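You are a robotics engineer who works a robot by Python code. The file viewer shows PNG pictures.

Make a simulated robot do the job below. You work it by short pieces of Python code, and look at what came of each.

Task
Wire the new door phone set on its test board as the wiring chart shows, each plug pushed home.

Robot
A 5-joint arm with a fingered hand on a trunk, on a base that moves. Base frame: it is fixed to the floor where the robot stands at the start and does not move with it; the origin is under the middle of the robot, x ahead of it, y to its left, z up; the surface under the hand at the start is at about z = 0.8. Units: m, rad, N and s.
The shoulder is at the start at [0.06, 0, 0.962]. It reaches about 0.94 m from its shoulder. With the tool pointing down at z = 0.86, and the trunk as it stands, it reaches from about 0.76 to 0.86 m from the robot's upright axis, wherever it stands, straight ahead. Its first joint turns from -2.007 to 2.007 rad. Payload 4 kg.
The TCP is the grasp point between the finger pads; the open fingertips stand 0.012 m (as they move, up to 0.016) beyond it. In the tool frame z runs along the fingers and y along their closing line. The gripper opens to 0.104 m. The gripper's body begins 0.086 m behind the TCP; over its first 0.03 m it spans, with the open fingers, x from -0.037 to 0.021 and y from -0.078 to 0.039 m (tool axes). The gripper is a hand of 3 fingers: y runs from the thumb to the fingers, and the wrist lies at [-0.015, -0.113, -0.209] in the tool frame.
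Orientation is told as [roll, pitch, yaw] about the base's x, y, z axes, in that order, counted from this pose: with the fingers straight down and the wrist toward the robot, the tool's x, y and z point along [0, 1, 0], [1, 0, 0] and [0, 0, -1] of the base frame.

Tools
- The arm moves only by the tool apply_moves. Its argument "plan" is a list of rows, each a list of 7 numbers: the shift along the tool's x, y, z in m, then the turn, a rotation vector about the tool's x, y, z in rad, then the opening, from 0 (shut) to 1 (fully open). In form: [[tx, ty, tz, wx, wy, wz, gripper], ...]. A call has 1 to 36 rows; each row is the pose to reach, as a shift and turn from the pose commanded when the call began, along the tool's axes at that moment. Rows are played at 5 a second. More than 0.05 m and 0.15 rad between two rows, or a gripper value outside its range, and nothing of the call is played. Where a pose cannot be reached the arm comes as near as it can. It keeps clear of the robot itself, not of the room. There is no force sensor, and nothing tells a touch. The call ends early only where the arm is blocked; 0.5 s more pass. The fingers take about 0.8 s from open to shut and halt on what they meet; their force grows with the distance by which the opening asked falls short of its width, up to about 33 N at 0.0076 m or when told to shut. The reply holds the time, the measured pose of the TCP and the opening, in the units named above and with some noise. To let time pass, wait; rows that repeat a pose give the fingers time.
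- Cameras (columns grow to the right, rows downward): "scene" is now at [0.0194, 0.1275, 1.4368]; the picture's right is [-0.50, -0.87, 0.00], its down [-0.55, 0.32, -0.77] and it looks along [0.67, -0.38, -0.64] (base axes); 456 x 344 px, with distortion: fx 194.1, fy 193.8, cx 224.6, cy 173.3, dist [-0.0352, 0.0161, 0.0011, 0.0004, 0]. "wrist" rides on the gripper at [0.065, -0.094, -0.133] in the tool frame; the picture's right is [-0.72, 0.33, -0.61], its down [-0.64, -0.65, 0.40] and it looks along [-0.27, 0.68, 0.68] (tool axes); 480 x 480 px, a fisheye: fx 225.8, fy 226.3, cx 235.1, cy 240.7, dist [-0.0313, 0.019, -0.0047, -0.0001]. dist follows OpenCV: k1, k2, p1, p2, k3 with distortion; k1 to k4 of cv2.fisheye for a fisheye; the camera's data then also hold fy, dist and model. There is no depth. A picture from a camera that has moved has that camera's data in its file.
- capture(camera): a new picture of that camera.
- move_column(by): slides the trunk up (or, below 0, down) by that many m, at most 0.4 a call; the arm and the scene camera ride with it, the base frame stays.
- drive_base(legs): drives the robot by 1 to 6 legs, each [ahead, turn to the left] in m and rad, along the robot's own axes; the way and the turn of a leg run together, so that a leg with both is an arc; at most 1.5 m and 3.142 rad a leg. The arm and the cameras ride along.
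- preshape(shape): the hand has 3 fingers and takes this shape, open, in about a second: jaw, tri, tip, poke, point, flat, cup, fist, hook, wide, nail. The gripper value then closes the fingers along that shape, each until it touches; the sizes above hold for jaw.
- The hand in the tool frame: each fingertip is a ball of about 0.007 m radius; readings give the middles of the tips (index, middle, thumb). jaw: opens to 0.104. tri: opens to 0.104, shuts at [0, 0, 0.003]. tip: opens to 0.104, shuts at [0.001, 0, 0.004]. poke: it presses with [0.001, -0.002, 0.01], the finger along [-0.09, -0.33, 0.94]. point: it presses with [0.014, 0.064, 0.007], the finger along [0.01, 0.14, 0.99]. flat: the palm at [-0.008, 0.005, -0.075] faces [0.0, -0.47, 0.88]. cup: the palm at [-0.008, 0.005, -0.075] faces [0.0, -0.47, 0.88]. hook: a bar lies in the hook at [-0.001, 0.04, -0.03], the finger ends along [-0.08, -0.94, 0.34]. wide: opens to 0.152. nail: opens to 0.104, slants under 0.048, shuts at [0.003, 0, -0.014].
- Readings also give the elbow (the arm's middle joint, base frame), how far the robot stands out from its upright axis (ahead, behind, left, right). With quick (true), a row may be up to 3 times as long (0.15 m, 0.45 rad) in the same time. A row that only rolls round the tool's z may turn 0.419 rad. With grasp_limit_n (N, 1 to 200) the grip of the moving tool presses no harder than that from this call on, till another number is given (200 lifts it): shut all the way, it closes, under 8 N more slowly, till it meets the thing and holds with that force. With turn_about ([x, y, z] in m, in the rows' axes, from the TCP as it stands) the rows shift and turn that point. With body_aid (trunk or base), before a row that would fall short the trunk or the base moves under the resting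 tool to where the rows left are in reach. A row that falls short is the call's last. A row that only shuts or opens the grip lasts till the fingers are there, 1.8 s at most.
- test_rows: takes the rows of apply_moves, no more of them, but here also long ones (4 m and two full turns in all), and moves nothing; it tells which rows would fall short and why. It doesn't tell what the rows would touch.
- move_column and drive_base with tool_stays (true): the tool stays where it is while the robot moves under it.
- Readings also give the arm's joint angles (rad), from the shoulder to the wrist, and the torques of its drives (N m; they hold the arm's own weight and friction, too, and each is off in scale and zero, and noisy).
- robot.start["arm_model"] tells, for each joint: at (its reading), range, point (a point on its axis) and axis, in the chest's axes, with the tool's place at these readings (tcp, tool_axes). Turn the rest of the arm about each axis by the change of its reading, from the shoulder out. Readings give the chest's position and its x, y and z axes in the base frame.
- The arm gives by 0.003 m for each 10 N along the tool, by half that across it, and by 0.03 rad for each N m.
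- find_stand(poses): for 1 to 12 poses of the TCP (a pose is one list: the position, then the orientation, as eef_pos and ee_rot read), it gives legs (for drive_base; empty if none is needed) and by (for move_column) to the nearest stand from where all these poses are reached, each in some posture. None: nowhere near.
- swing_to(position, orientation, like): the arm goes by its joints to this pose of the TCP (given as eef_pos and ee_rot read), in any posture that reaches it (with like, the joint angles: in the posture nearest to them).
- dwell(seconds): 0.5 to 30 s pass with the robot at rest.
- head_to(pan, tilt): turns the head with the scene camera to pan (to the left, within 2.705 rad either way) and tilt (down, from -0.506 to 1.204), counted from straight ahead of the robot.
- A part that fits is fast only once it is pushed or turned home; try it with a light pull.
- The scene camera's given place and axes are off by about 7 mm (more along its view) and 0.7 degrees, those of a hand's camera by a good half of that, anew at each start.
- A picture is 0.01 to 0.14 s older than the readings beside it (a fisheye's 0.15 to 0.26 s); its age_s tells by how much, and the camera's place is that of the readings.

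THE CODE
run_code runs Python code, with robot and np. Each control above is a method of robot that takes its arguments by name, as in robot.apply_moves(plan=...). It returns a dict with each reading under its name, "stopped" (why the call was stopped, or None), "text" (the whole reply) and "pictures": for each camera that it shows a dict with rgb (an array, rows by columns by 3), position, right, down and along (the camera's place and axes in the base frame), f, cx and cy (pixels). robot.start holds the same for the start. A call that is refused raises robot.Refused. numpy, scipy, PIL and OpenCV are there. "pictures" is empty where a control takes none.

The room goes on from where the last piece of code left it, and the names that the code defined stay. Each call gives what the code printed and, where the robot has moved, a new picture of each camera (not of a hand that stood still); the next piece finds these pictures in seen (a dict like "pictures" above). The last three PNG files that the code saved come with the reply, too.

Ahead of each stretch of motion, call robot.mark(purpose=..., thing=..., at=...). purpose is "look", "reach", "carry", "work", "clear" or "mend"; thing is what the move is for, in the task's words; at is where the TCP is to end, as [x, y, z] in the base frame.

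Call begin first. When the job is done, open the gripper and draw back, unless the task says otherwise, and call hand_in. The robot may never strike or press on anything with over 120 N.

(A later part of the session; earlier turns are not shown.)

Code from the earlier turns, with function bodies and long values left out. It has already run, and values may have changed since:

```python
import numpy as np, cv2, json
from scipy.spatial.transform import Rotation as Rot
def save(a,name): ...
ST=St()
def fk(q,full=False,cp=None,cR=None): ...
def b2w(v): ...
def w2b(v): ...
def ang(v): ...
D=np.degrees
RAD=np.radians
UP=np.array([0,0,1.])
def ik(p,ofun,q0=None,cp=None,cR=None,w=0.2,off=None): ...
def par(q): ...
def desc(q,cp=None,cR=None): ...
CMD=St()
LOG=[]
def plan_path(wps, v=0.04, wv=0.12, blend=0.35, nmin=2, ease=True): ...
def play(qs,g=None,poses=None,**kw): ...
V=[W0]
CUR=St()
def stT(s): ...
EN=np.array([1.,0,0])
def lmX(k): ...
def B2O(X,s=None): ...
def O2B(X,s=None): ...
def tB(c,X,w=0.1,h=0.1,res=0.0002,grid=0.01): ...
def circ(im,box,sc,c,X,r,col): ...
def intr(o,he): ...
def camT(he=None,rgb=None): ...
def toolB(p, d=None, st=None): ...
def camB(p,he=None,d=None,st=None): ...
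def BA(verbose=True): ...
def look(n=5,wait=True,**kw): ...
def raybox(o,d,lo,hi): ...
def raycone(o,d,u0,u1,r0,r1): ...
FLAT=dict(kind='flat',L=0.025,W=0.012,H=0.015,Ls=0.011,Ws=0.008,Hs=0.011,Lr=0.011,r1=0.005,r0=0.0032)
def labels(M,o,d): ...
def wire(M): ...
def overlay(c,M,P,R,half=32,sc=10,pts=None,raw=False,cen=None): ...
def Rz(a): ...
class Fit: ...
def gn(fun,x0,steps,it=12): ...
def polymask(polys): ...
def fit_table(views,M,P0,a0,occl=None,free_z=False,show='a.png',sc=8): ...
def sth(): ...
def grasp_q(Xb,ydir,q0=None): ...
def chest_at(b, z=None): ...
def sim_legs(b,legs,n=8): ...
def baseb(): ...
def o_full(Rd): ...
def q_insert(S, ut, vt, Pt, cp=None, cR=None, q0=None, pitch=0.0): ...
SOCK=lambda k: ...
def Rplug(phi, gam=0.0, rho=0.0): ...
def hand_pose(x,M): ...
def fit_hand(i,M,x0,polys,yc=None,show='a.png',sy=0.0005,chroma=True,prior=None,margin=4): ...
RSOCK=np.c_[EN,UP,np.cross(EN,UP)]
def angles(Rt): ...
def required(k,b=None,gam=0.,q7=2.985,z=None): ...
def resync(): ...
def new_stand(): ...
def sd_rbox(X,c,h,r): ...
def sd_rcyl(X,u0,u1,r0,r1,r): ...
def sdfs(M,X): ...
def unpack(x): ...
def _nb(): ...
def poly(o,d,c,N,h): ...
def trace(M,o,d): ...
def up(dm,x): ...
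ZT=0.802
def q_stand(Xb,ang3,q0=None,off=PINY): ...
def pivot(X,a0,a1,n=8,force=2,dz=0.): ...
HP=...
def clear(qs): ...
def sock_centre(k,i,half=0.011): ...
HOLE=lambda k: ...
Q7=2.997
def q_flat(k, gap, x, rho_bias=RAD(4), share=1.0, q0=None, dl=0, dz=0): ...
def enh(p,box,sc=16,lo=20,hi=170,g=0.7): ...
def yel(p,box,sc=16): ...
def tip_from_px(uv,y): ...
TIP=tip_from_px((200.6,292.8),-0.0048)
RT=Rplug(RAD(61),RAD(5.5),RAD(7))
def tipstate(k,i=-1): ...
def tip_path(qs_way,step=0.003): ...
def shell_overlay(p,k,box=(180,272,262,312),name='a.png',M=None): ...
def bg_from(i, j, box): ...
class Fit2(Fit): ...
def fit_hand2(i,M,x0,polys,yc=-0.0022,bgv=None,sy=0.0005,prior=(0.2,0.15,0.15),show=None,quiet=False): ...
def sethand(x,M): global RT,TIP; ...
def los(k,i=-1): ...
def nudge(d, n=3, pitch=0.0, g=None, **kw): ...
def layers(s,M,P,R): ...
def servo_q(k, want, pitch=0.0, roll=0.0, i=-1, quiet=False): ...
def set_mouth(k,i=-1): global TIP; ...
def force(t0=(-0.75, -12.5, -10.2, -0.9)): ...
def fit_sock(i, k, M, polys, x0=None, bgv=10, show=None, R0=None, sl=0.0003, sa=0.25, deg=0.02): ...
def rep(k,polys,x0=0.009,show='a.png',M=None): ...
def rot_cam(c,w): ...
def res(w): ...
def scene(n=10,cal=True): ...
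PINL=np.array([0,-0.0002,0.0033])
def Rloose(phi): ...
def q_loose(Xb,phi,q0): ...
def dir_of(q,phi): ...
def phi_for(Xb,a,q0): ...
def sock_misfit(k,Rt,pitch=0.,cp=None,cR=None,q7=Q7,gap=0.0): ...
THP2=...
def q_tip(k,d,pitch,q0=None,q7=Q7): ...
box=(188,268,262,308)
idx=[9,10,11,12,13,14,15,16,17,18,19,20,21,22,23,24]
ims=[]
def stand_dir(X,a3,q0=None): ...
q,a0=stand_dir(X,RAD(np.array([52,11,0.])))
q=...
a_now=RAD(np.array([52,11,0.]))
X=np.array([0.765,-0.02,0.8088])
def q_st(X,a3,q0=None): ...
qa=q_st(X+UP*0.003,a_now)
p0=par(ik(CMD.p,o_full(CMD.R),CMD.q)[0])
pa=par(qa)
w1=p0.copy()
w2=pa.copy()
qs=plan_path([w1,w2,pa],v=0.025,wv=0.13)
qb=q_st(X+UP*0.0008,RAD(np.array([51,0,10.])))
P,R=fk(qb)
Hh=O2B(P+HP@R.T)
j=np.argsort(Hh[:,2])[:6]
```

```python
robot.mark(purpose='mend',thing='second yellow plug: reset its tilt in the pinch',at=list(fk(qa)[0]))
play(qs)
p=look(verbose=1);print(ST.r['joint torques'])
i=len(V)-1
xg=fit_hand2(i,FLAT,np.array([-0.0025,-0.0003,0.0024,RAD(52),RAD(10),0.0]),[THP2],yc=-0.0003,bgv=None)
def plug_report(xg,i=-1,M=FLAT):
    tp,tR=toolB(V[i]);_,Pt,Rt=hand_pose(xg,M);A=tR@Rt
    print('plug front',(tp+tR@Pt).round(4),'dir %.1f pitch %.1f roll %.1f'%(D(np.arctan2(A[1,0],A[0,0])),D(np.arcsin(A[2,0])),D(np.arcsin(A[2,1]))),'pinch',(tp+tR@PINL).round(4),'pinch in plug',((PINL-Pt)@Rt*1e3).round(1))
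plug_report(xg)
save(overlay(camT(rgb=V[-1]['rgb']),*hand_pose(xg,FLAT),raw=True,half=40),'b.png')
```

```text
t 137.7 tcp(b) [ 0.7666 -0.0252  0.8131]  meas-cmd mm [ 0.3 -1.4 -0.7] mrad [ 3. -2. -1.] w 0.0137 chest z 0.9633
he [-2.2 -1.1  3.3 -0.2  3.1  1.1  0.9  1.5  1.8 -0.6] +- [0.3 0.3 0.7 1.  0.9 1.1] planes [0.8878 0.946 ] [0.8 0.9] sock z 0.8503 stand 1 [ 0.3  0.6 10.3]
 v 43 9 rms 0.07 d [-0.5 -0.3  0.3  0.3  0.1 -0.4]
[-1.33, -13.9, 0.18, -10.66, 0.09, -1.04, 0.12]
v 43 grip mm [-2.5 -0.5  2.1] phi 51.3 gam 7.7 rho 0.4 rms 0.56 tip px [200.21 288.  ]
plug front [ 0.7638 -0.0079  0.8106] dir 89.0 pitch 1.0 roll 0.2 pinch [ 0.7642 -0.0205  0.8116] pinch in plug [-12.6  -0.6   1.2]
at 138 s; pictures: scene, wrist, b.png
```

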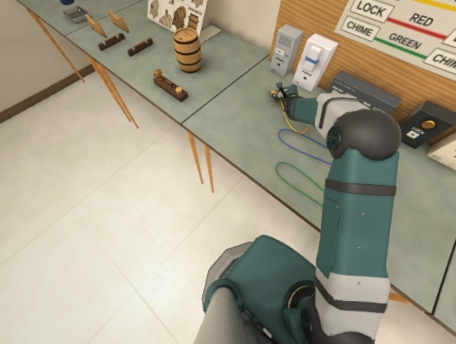

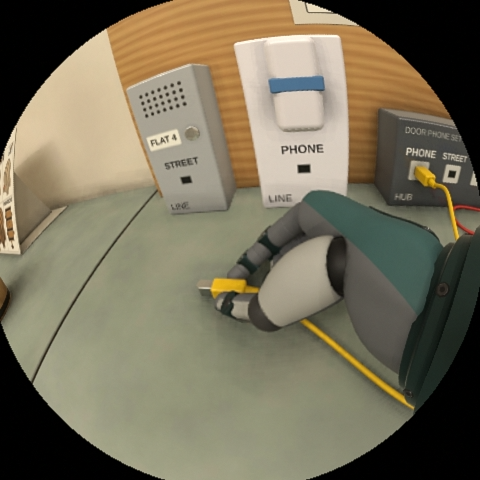

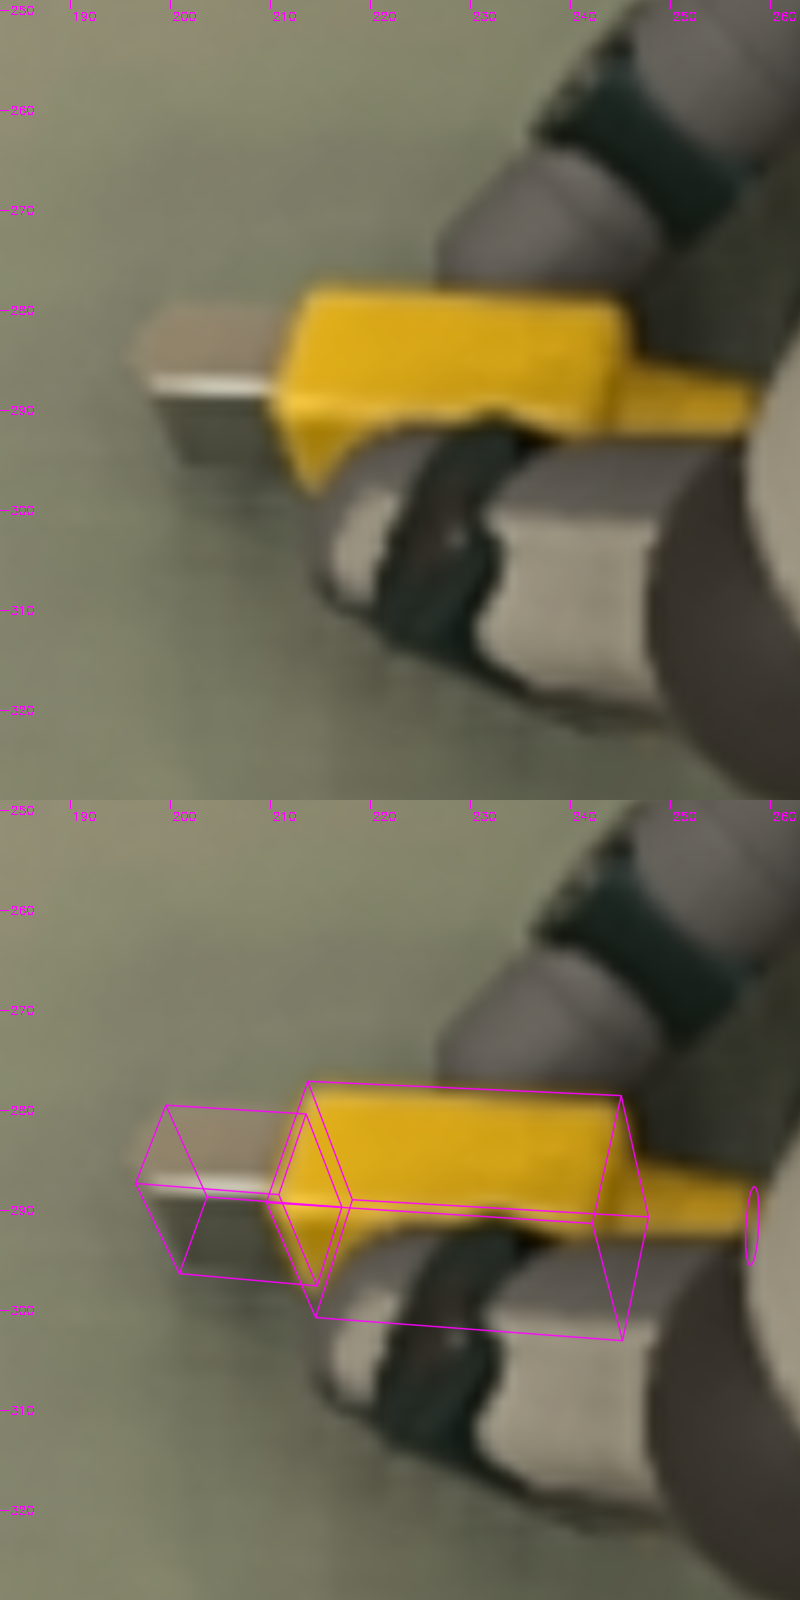

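```python
Xc=np.array([0.7642,-0.0215,0.8093]);a1=RAD(np.array([51.3,0,0.4]));a2=RAD(np.array([51,0,10.]))
q1=q_st(Xc,a1,CMD.q);play([(q1+ik(CMD.p,o_full(CMD.R),CMD.q)[0])/2,q1])
qs=[q1,q1];q=q1
for s in (0.12,0.34,0.56,0.78,0.92,1.):
    q=q_st(Xc+np.array([0.007,-0.001,0.001])*s,a1+(a2-a1)*s,q);qs.append(q)
play(qs,[0]*len(qs),grasp_limit_n=1)
p=look(verbose=0);print(p['tips'],ST.r['joint torques'])
i=len(V)-1
xg=fit_hand2(i,FLAT,np.array([-0.0025,-0.0003,0.0024,RAD(51),RAD(2),RAD(8)]),[THP2],yc=0.0,bgv=None);plug_report(xg)
save(overlay(camT(rgb=V[-1]['rgb']),*hand_pose(xg,FLAT),raw=True,half=40),'b.png')
```

```text
t 139.1 tcp(b) [ 0.7653 -0.0257  0.8109]  meas-cmd mm [-0.2 -0.4 -0.5] mrad [-1. -0.  1.] w 0.0138 chest z 0.9634
t 141.0 tcp(b) [ 0.7698 -0.0263  0.8135]  meas-cmd mm [-2.5  0.   1.1] mrad [-3. -1.  2.] w 0.0126 chest z 0.9617
[[ 0.0001  0.0136  0.0026]
 [-0.0088 -0.0035 -0.0483]
 [ 0.0022 -0.0125  0.0037]] [-0.41, -12.11, 0.18, -8.61, 0.13, -0.5, -0.09]
v 44 grip mm [-1.4 -1.1  2. ] phi 53.4 gam -2.8 rho -0.0 rms 0.86 tip px [201.65 283.87]
plug front [ 0.7702 -0.0094  0.8102] dir 82.1 pitch -1.9 roll -10.3 pinch [ 0.7691 -0.0225  0.8111] pinch in plug [-13.1  -0.8   0.4]
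at 141 s; pictures: scene, wrist, b.png
```

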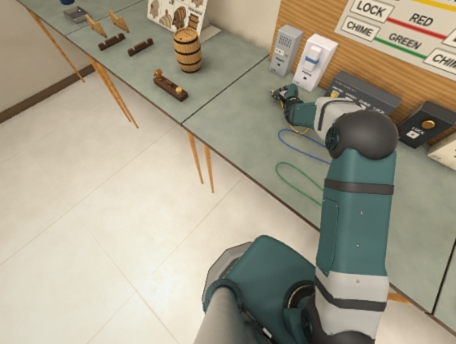

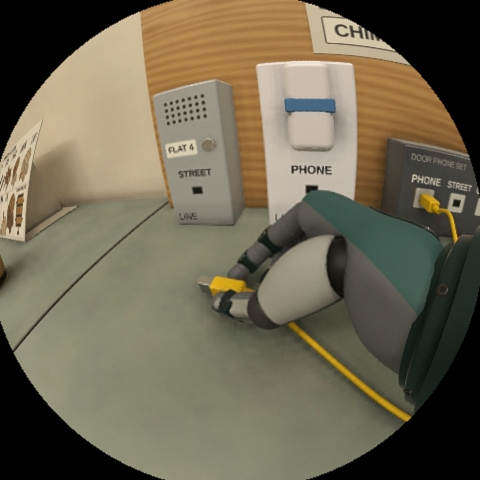

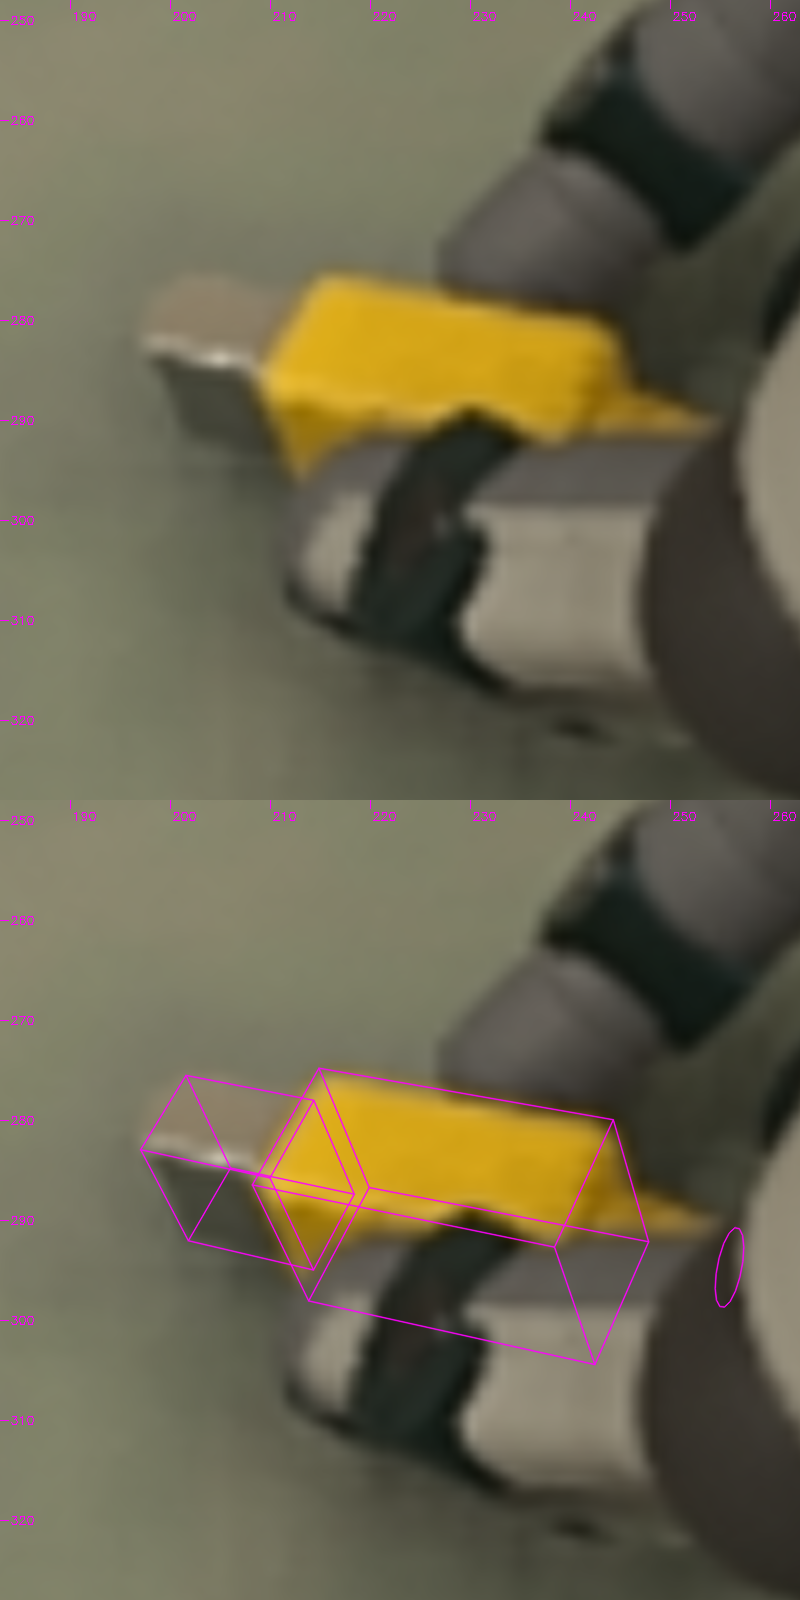

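```python
a2=RAD(np.array([51,0,8.5]));Xd=np.array([0.7691+0.0016,-0.0225-0.001,0.8113])
q2=q_st(Xd,a2,CMD.q);q0=ik(CMD.p,o_full(CMD.R),CMD.q)[0]
play([(q0+q2)/2,q2,q2],[0.17]*3,grasp_limit_n=4)
p=look(verbose=0);print(p['tips'],ST.r['joint torques'])
i=len(V)-1
TH17=[(209,306),(212,299),(220,294),(231,292),(240,295),(256,295),(258,283),(266,268),(300,270),(300,345),(245,333),(220,322)]
xg=fit_hand2(i,FLAT,np.array([-0.0025,-0.0003,0.0034,RAD(51),RAD(-2),RAD(8)]),[TH17],yc=0.0,sy=0.003,bgv=None);plug_report(xg)
save(overlay(camT(rgb=V[-1]['rgb']),*hand_pose(xg,FLAT),raw=True,half=40),'b.png')
Pf2,af2=fit_table([i],FLAT,np.array([0.771,-0.0094,0.8091]),RAD(82),occl={i:polymask([TH17])},free_z=False,sc=12)
```

```text
t 142.4 tcp(b) [ 0.7711 -0.0269  0.8131]  meas-cmd mm [-0.8  0.5 -0.3] mrad [ 1. -3.  2.] w 0.0165 chest z 0.9617
[[ 0.0014  0.0141  0.0025]
 [-0.0088 -0.0035 -0.0483]
 [ 0.0024 -0.0154  0.0037]] [-1.01, -13.11, 0.22, -9.74, 0.12, -0.84, 0.04]
v 45 grip mm [-2.3 -0.3  5. ] phi 52.3 gam -15.4 rho 4.5 rms 0.96 tip px [204.62 279.1 ]
plug front [ 0.7757 -0.0099  0.8084] dir 69.1 pitch 1.2 roll -4.3 pinch [ 0.7701 -0.0238  0.8109] pinch in plug [-15.    0.1   2.9]
plug front [ 0.7746 -0.0104  0.8091] dir 68.2 rms 0.94
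at 143 s; pictures: scene, wrist, b.png, a.png
```

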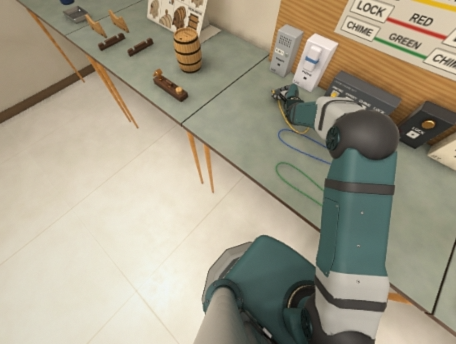

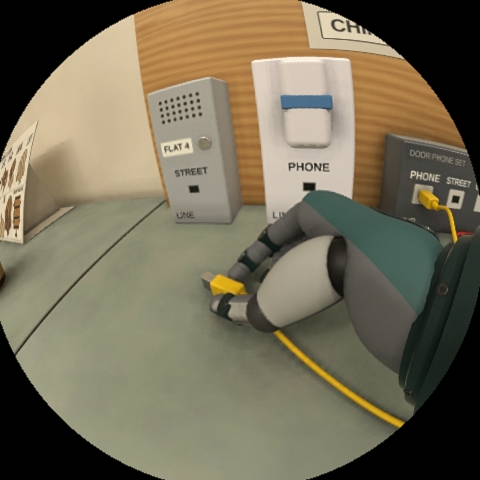

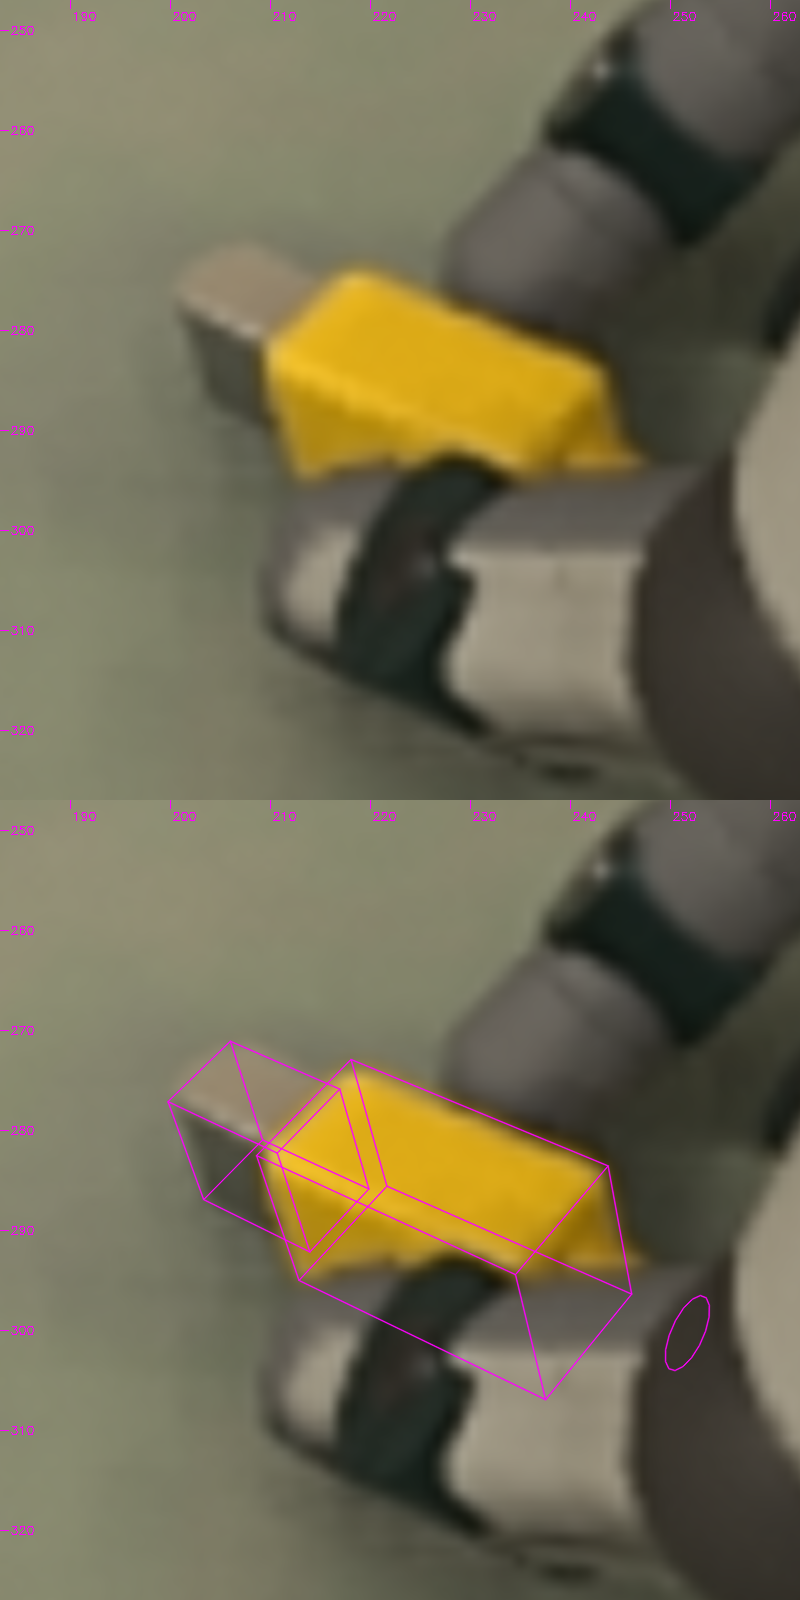

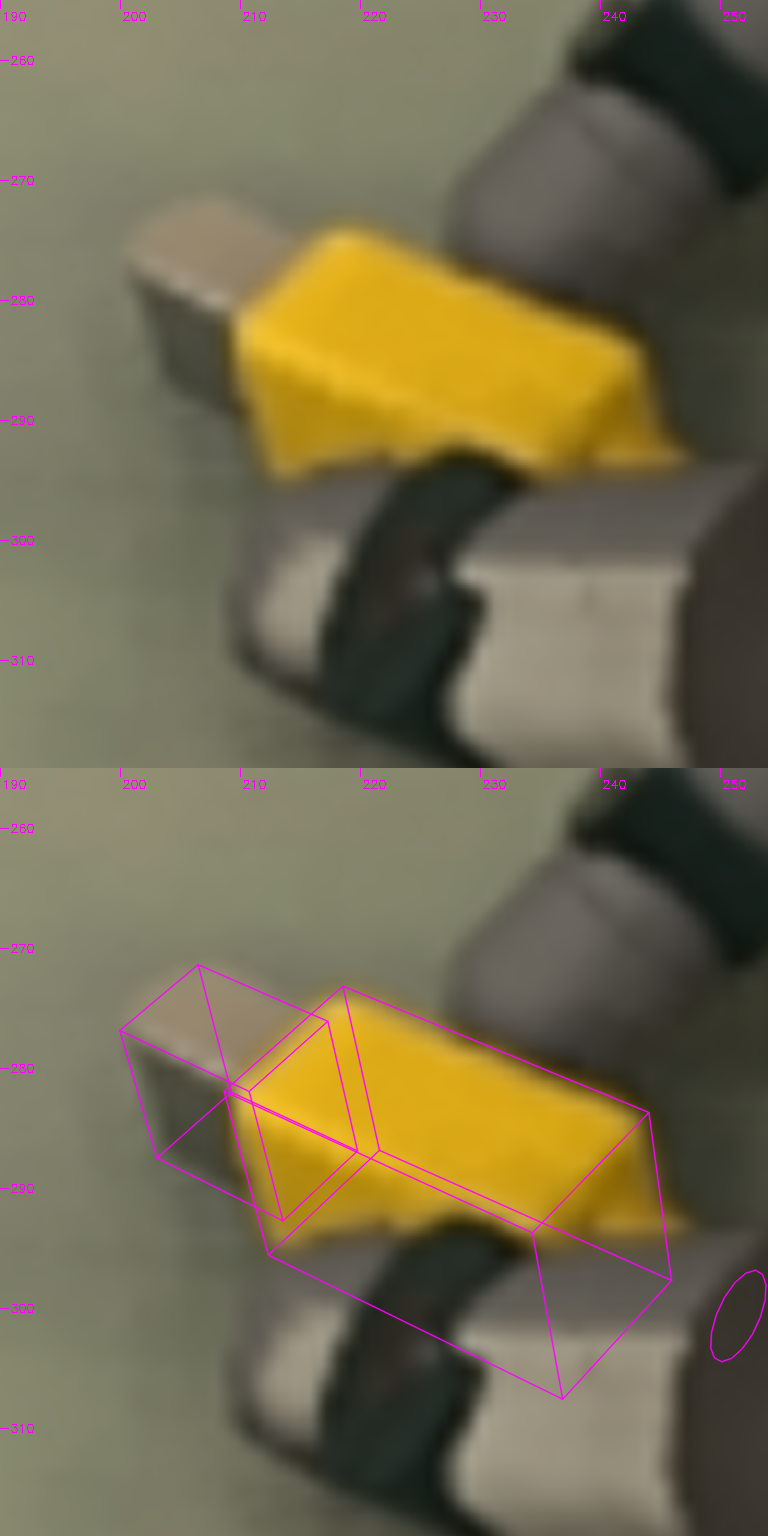

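```python
def sock_solve(k,Rt,pitch=0.,roll=0.,cp=None,cR=None,tip=None,gap=0.,quiet=False):
    tip=PINL+Rt[:,0]*0.026 if tip is None else tip;Rs=stT(CUR.stand)[0];mis=lambda R:Rot.from_matrix(Rs@R@Rt@RSOCK.T).as_rotvec()
    X=B2O(HOLE(k)-EN*gap);q,e=ik(X,lambda R,q:[mis(R)[0]-roll,mis(R)[1]+pitch],[-0.5,1.0,1.0,0.2,2.9],cp,cR,off=tip)
    if q[4]>Q7 or e>2e-4: q,e=ik(X,lambda R,q:[q[4]-Q7,mis(R)[1]+pitch],q,cp,cR,off=tip)
    P,R=fk(q,cp=cp,cR=cR);z=O2B(P+HP@R.T)[:,2].min()-ZT
    if not quiet: print('q7 %.2f misfit %s over bench %.0f e %.4f'%(q[4],D(mis(R)).round(1),z*1e3,e))
    return q
for g in (0,-4,-8,-12):
    for rho in (3,7):
        for pt in (0,-4):
            print(g,rho,pt,end=' ');sock_solve('phone',Rplug(RAD(51.5),RAD(g),RAD(rho)),RAD(pt))
print(HP)
```

```text
0 3 0 q7 3.00 misfit [-4.9 -0.   0.4] over bench 11 e 0.0000
0 3 -4 q7 3.00 misfit [-7.6  4.   0.5] over bench 16 e 0.0000
0 7 0 q7 3.00 misfit [-0.9 -0.   0.4] over bench 11 e 0.0000
0 7 -4 q7 3.00 misfit [-3.6  4.   0.4] over bench 16 e 0.0000
-4 3 0 q7 3.00 misfit [-2.3 -0.  -0.1] over bench 7 e 0.0000
-4 3 -4 q7 3.00 misfit [-5.  4. -0.] over bench 12 e 0.0000
-4 7 0 q7 2.97 misfit [-0.   0.   0.9] over bench 7 e 0.0000
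-4 7 -4 q7 3.00 misfit [-1.   4.  -0.1] over bench 12 e 0.0000
-8 3 0 q7 2.99 misfit [ 0.  -0.  -0.2] over bench 0 e 0.0000
-8 3 -4 q7 3.00 misfit [-2.3  4.  -0.4] over bench 9 e 0.0000
-8 7 0 q7 2.92 misfit [ 0.  -0.   1.8] over bench 3 e 0.0000
-8 7 -4 q7 2.97 misfit [-0.   4.   0.4] over bench 9 e 0.0000
-12 3 0 q7 2.95 misfit [ 0.  -0.   0.8] over bench -5 e 0.0000
-12 3 -4 q7 2.99 misfit [ 0.   4.  -0.4] over bench 2 e 0.0000
-12 7 0 q7 2.88 misfit [ 0.  -0.   2.5] over bench -3 e 0.0000
-12 7 -4 q7 2.92 misfit [0.  4.  1.3] over bench 4 e 0.0000
[[ 0.     0.017  0.004]
 [ 0.     0.01   0.011]
 [ 0.    -0.022  0.003]
 [-0.019  0.03  -0.03 ]
 [-0.011  0.041 -0.04 ]
 [-0.028  0.039 -0.08 ]
 [ 0.024  0.039 -0.08 ]
 [-0.028  0.03  -0.116]
 [ 0.021  0.03  -0.116]
 [-0.037 -0.045 -0.086]
 [ 0.024  0.025 -0.045]]
at 143 s; pictures: none, as the robot has not moved
```

```python
q0=ik(CMD.p,o_full(CMD.R),CMD.q)[0]
play([q0],[0],grasp_limit_n=4)
p=look(verbose=0);print(p['tips'],ST.r['joint torques'])
i=len(V)-1
xg=fit_hand2(i,FLAT,np.array([-0.0025,-0.0003,0.0044,RAD(51),RAD(-8),RAD(6)]),[THP2],yc=-0.0003,bgv=None);plug_report(xg)
save(overlay(camT(rgb=V[-1]['rgb']),*hand_pose(xg,FLAT),raw=True,half=40),'b.png')
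```

```text
t 144.1 tcp(b) [ 0.7707 -0.0268  0.8135]  meas-cmd mm [-1.2  0.6  0.1] mrad [ 3. -2.  2.] w 0.0072 chest z 0.9617
[[ 0.0005  0.0117  0.0056]
 [-0.0093 -0.0027 -0.0536]
 [ 0.0015 -0.0132  0.0029]] [-0.76, -12.17, 0.14, -9.3, 0.12, -0.76, 0.05]
v 46 grip mm [-2.3 -0.4  6.2] phi 51.7 gam -8.5 rho 5.9 rms 0.85 tip px [201.5  282.03]
plug front [ 0.7738 -0.0084  0.8079] dir 76.2 pitch 0.8 roll -2.8 pinch [ 0.7698 -0.0238  0.8112] pinch in plug [-15.9   0.1   3.6]
at 145 s; pictures: scene, wrist, b.png
```

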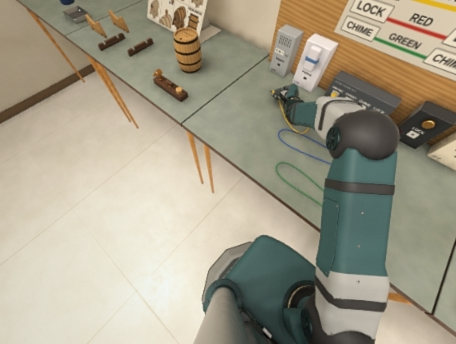

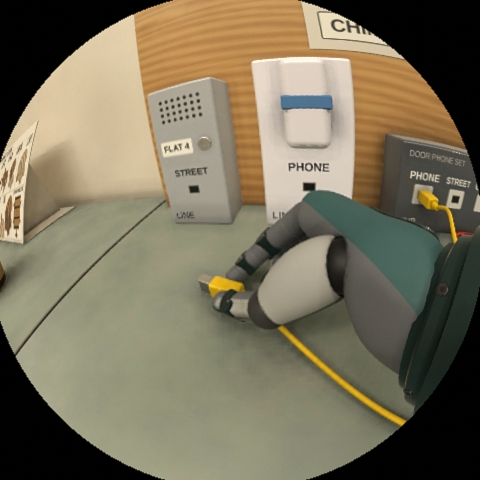

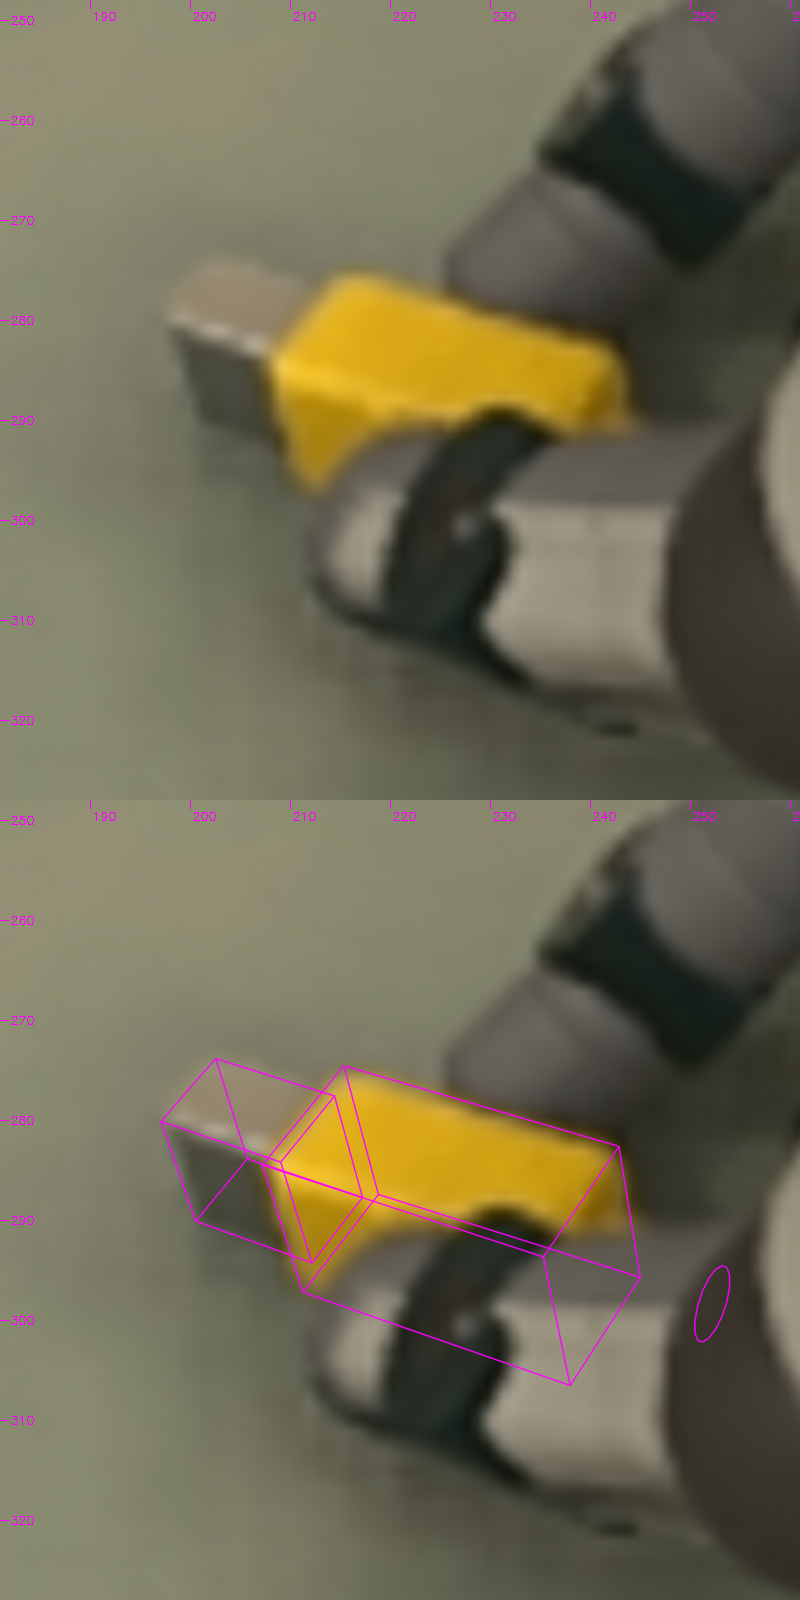

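```python
xe=xg.copy();xe[4]=RAD(-6);xe[5]=RAD(5);sethand(xe,FLAT)
qe=sock_solve('phone',RT,RAD(-1.5),tip=TIP,gap=0.017)
pe=par(qe);pe[2]+=0.003
p0=par(ik(CMD.p,o_full(CMD.R),CMD.q)[0])
w1=p0.copy();w1[2]+=0.04;w1[4]+=0.25
w3=pe.copy();w3[:3]+=b2w([-0.035,0.005,0.02]);w3[4]-=0.2
qs=plan_path([w1,w3,pe],v=0.025,wv=0.13);print(len(qs));clear(qs)
robot.mark(purpose='carry',thing='second yellow plug to the PHONE unit',at=list(pe[:3]))
play(qs)
p=look(verbose=1);print(p['tips'],ST.r['joint torques'])
i=len(V)-1
xg=fit_hand2(i,FLAT,xe,[THP2],yc=-0.0003,bgv=43)
sethand(xg,FLAT);tipstate('phone');shell_overlay(V[i],'phone',box=(172,264,254,308))
```

```text
q7 3.00 misfit [-0.   1.5  0.5] over bench 7 e 0.0000
18
over bench mm [16. 34. 42. 43. 41. 39. 37. 34. 30. 27. 25. 24. 24. 24. 24. 21. 13. 10.] to face mm [84. 85. 85. 85. 84. 83. 83. 84. 83. 83. 83. 81. 78. 74. 70. 60. 45. 38.]
t 148.7 tcp(b) [ 0.8423 -0.092   0.8534]  meas-cmd mm [ 0.9 -0.5 -0.9] mrad [ 3.  3. -1.] w 0.0063 chest z 0.9617
he [-2.2 -1.   3.3  0.1  3.1  1.4  0.7  1.5  1.9 -0.5] +- [0.3 0.3 0.7 0.9 0.9 1. ] planes [0.8879 0.946 ] [0.8 0.9] sock z 0.8503 stand 1 [ 0.3  0.4 10.9]
 v 47 5 rms 0.07 d [ 0.2  0.6  0.  -1.   0.2  2.4]
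[[ 0.0005  0.0117  0.0056]
 [-0.0093 -0.0027 -0.0536]
 [ 0.0009 -0.0136  0.0028]] [-0.68, -13.83, 0.52, -10.74, 0.03, -1.01, 0.0]
v 47 grip mm [-3.   0.3  6.9] phi 50.7 gam -4.9 rho 4.7 rms 0.69 tip px [200.97 283.28]
tip-hole mm (n,l,z) [-16.45   0.95   2.34] misfit [-0.2  0.5 -0.4] hole px [186.54 276.34] tip px [200.97 283.28]
at 149 s; pictures: scene, wrist, a.png
```

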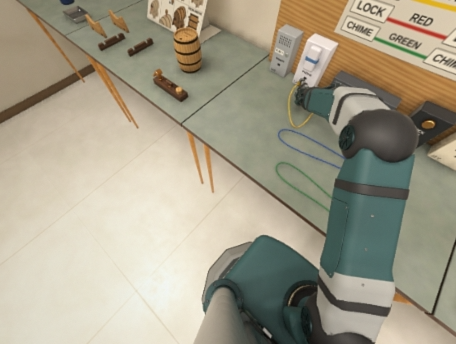

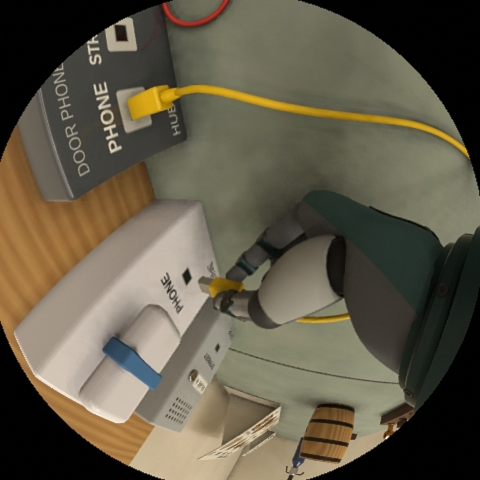

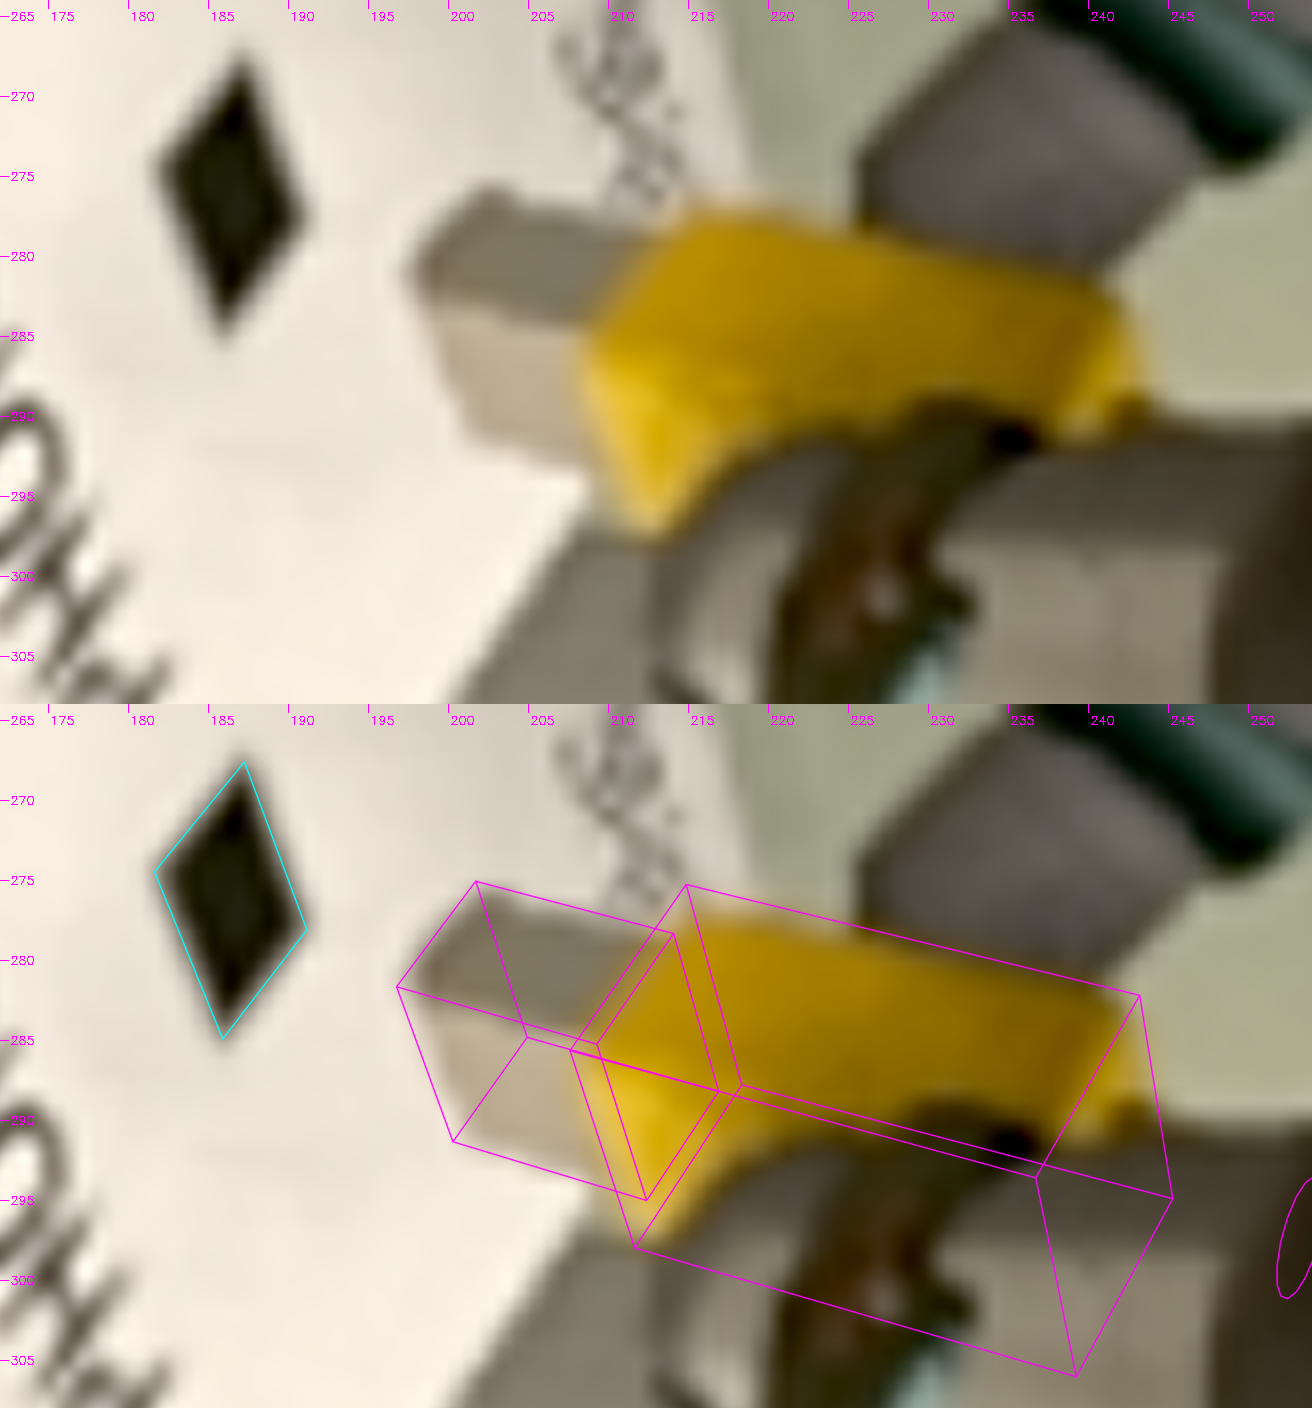

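```python
L=los('phone');print(L)
robot.mark(purpose='work',thing='second yellow plug into the PHONE unit',at=list(ST.p+b2w([0.028,0,-0.002])))
q1=servo_q('phone',-0.0075*L+[-0.001,0,0],0,0);q2=servo_q('phone',-0.003*L,0,0)
play(tip_path([q1,q2],0.003))
p=look(verbose=1);i=len(V)-1
xg=fit_hand2(i,FLAT,xg,[THP2],yc=-0.0003,bgv=43)
sethand(xg,FLAT);d=tipstate('phone');L=los('phone');print('off the line of sight mm',((d-L*d[0])*1e3).round(2));shell_overlay(V[i],'phone',box=(182,264,254,308))
```

```text
[ 1.          1.15449337 -0.89046936]
q [-0.603  0.862  1.371 -0.037  2.994] misfit [ 0.  -0.  -1.1] e 0.0000
q [-0.605  0.889  1.331 -0.024  2.994] misfit [ 0.  -0.  -1.1] e 0.0000
t 151.2 tcp(b) [ 0.8535 -0.0947  0.8546]  meas-cmd mm [-1.3  1.   0.2] mrad [-1.  0.  1.] w 0.0063 chest z 0.9617
he [-2.2 -1.   3.3  0.1  3.3  1.5  0.8  1.5  2.  -0.5] +- [0.3 0.3 0.6 0.9 0.9 1. ] planes [0.8879 0.946 ] [0.8 0.9] sock z 0.8503 stand 1 [ 0.3  0.4 11. ]
 v 48 4 rms 0.09 d [ 0.6  0.   0.  -0.4  2.   0.3]
v 48 grip mm [-2.7 -0.5  5.9] phi 52.3 gam -5.8 rho 6.1 rms 0.76 tip px [201.41 283.6 ]
tip-hole mm (n,l,z) [-4.24 -3.63  3.86] misfit [1.  0.9 0.5] hole px [200.65 282.29] tip px [201.41 283.6 ]
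off the line of sight mm [ 0.    1.91 -0.33]
at 152 s; pictures: scene, wrist, a.png
```

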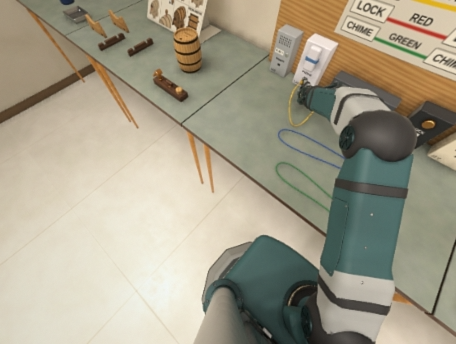

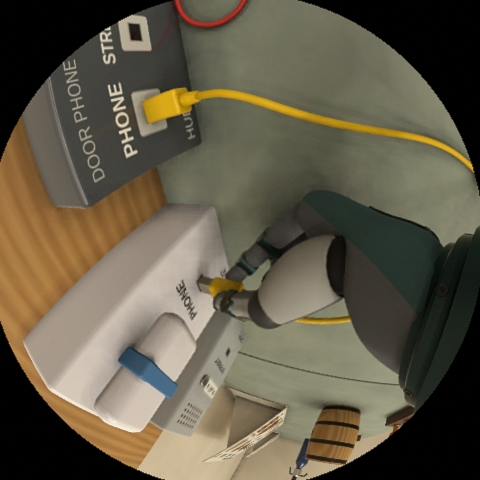

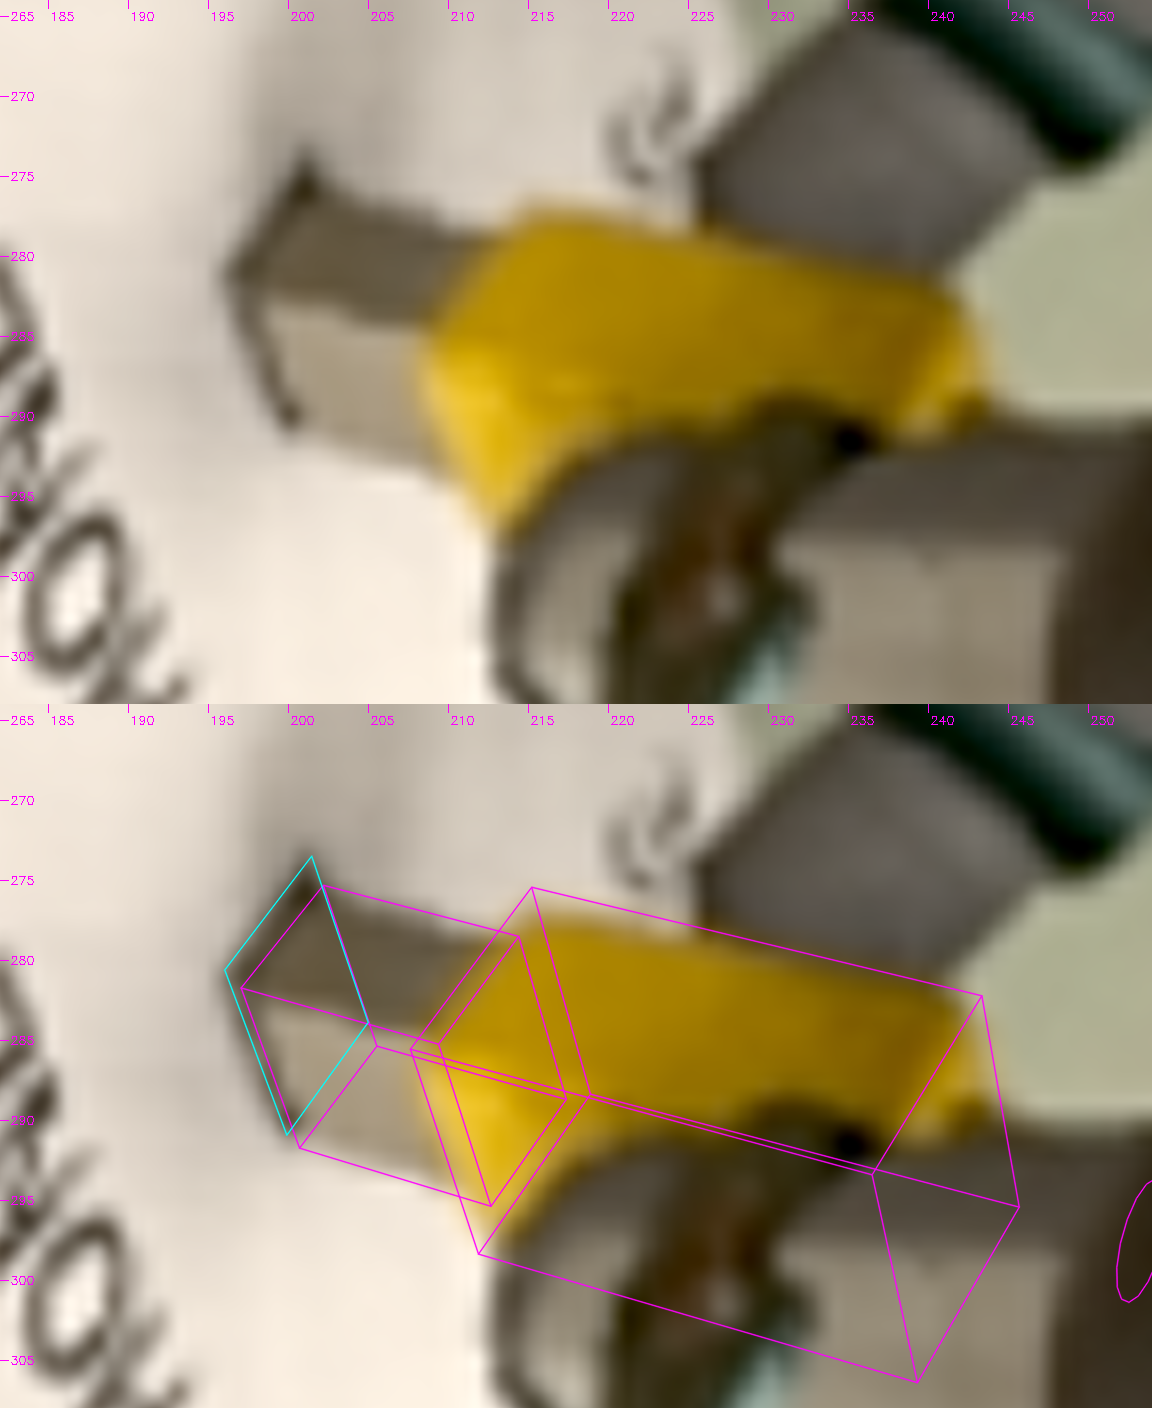

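```python
x47=np.array([-0.0030,0.0003,0.0069,RAD(50.7),RAD(-4.9),RAD(4.7)]);xm=0.6*x47+0.4*xg;sethand(xm,FLAT)
d=tipstate('phone');L=los('phone');print('off the line of sight mm',((d-L*d[0])*1e3).round(2))
q1=servo_q('phone',-0.002*L,0,0);q2=servo_q('phone',0.0002*L,0,0)
play(tip_path([q1,q2],0.002))
p=look(verbose=1,free=False);i=len(V)-1
d=tipstate('phone');L=los('phone');print('off the line of sight mm',((d-L*d[0])*1e3).round(2),ST.r['joint torques']);shell_overlay(V[i],'phone',box=(182,264,254,308))
```

```text
tip-hole mm (n,l,z) [-3.83 -3.58  3.69] misfit [ 0.3  0.3 -0.4] hole px [200.65 282.29] tip px [201.12 283.39]
off the line of sight mm [ 0.    1.43 -0.09]
q [-0.604  0.897  1.322 -0.025  2.985] misfit [ 0.  -0.  -0.1] e 0.0000
q [-0.605  0.911  1.303 -0.02   2.985] misfit [ 0. -0. -0.] e 0.0000
t 152.8 tcp(b) [ 0.8572 -0.0936  0.8494]  meas-cmd mm [-1.6 -1.6 -1. ] mrad [-0.  3. -1.] w 0.0063 chest z 0.9617
he [-2.3 -1.   3.3  0.1  3.3  1.5  0.9  1.5  2.  -0.5] +- [0.3 0.3 0.6 0.9 0.9 1. ] planes [0.8879 0.946 ] [0.8 0.9] sock z 0.8503 stand 1 [ 0.3  0.4 11. ]
 v 49 4 rms 0.10 d [ 0.5  1.3  0.4 -1.2  2.   0.9]
tip-hole mm (n,l,z) [-0.17 -0.59 -0.79] misfit [ 0.3  0.3 -0.4] hole px [200.65 284.47] tip px [201.11 283.39]
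off the line of sight mm [ 0.   -0.37 -0.95] [-0.21, -14.26, 0.37, -11.66, 0.15, -1.03, 0.06]
at 153 s; pictures: scene, wrist, a.png
```

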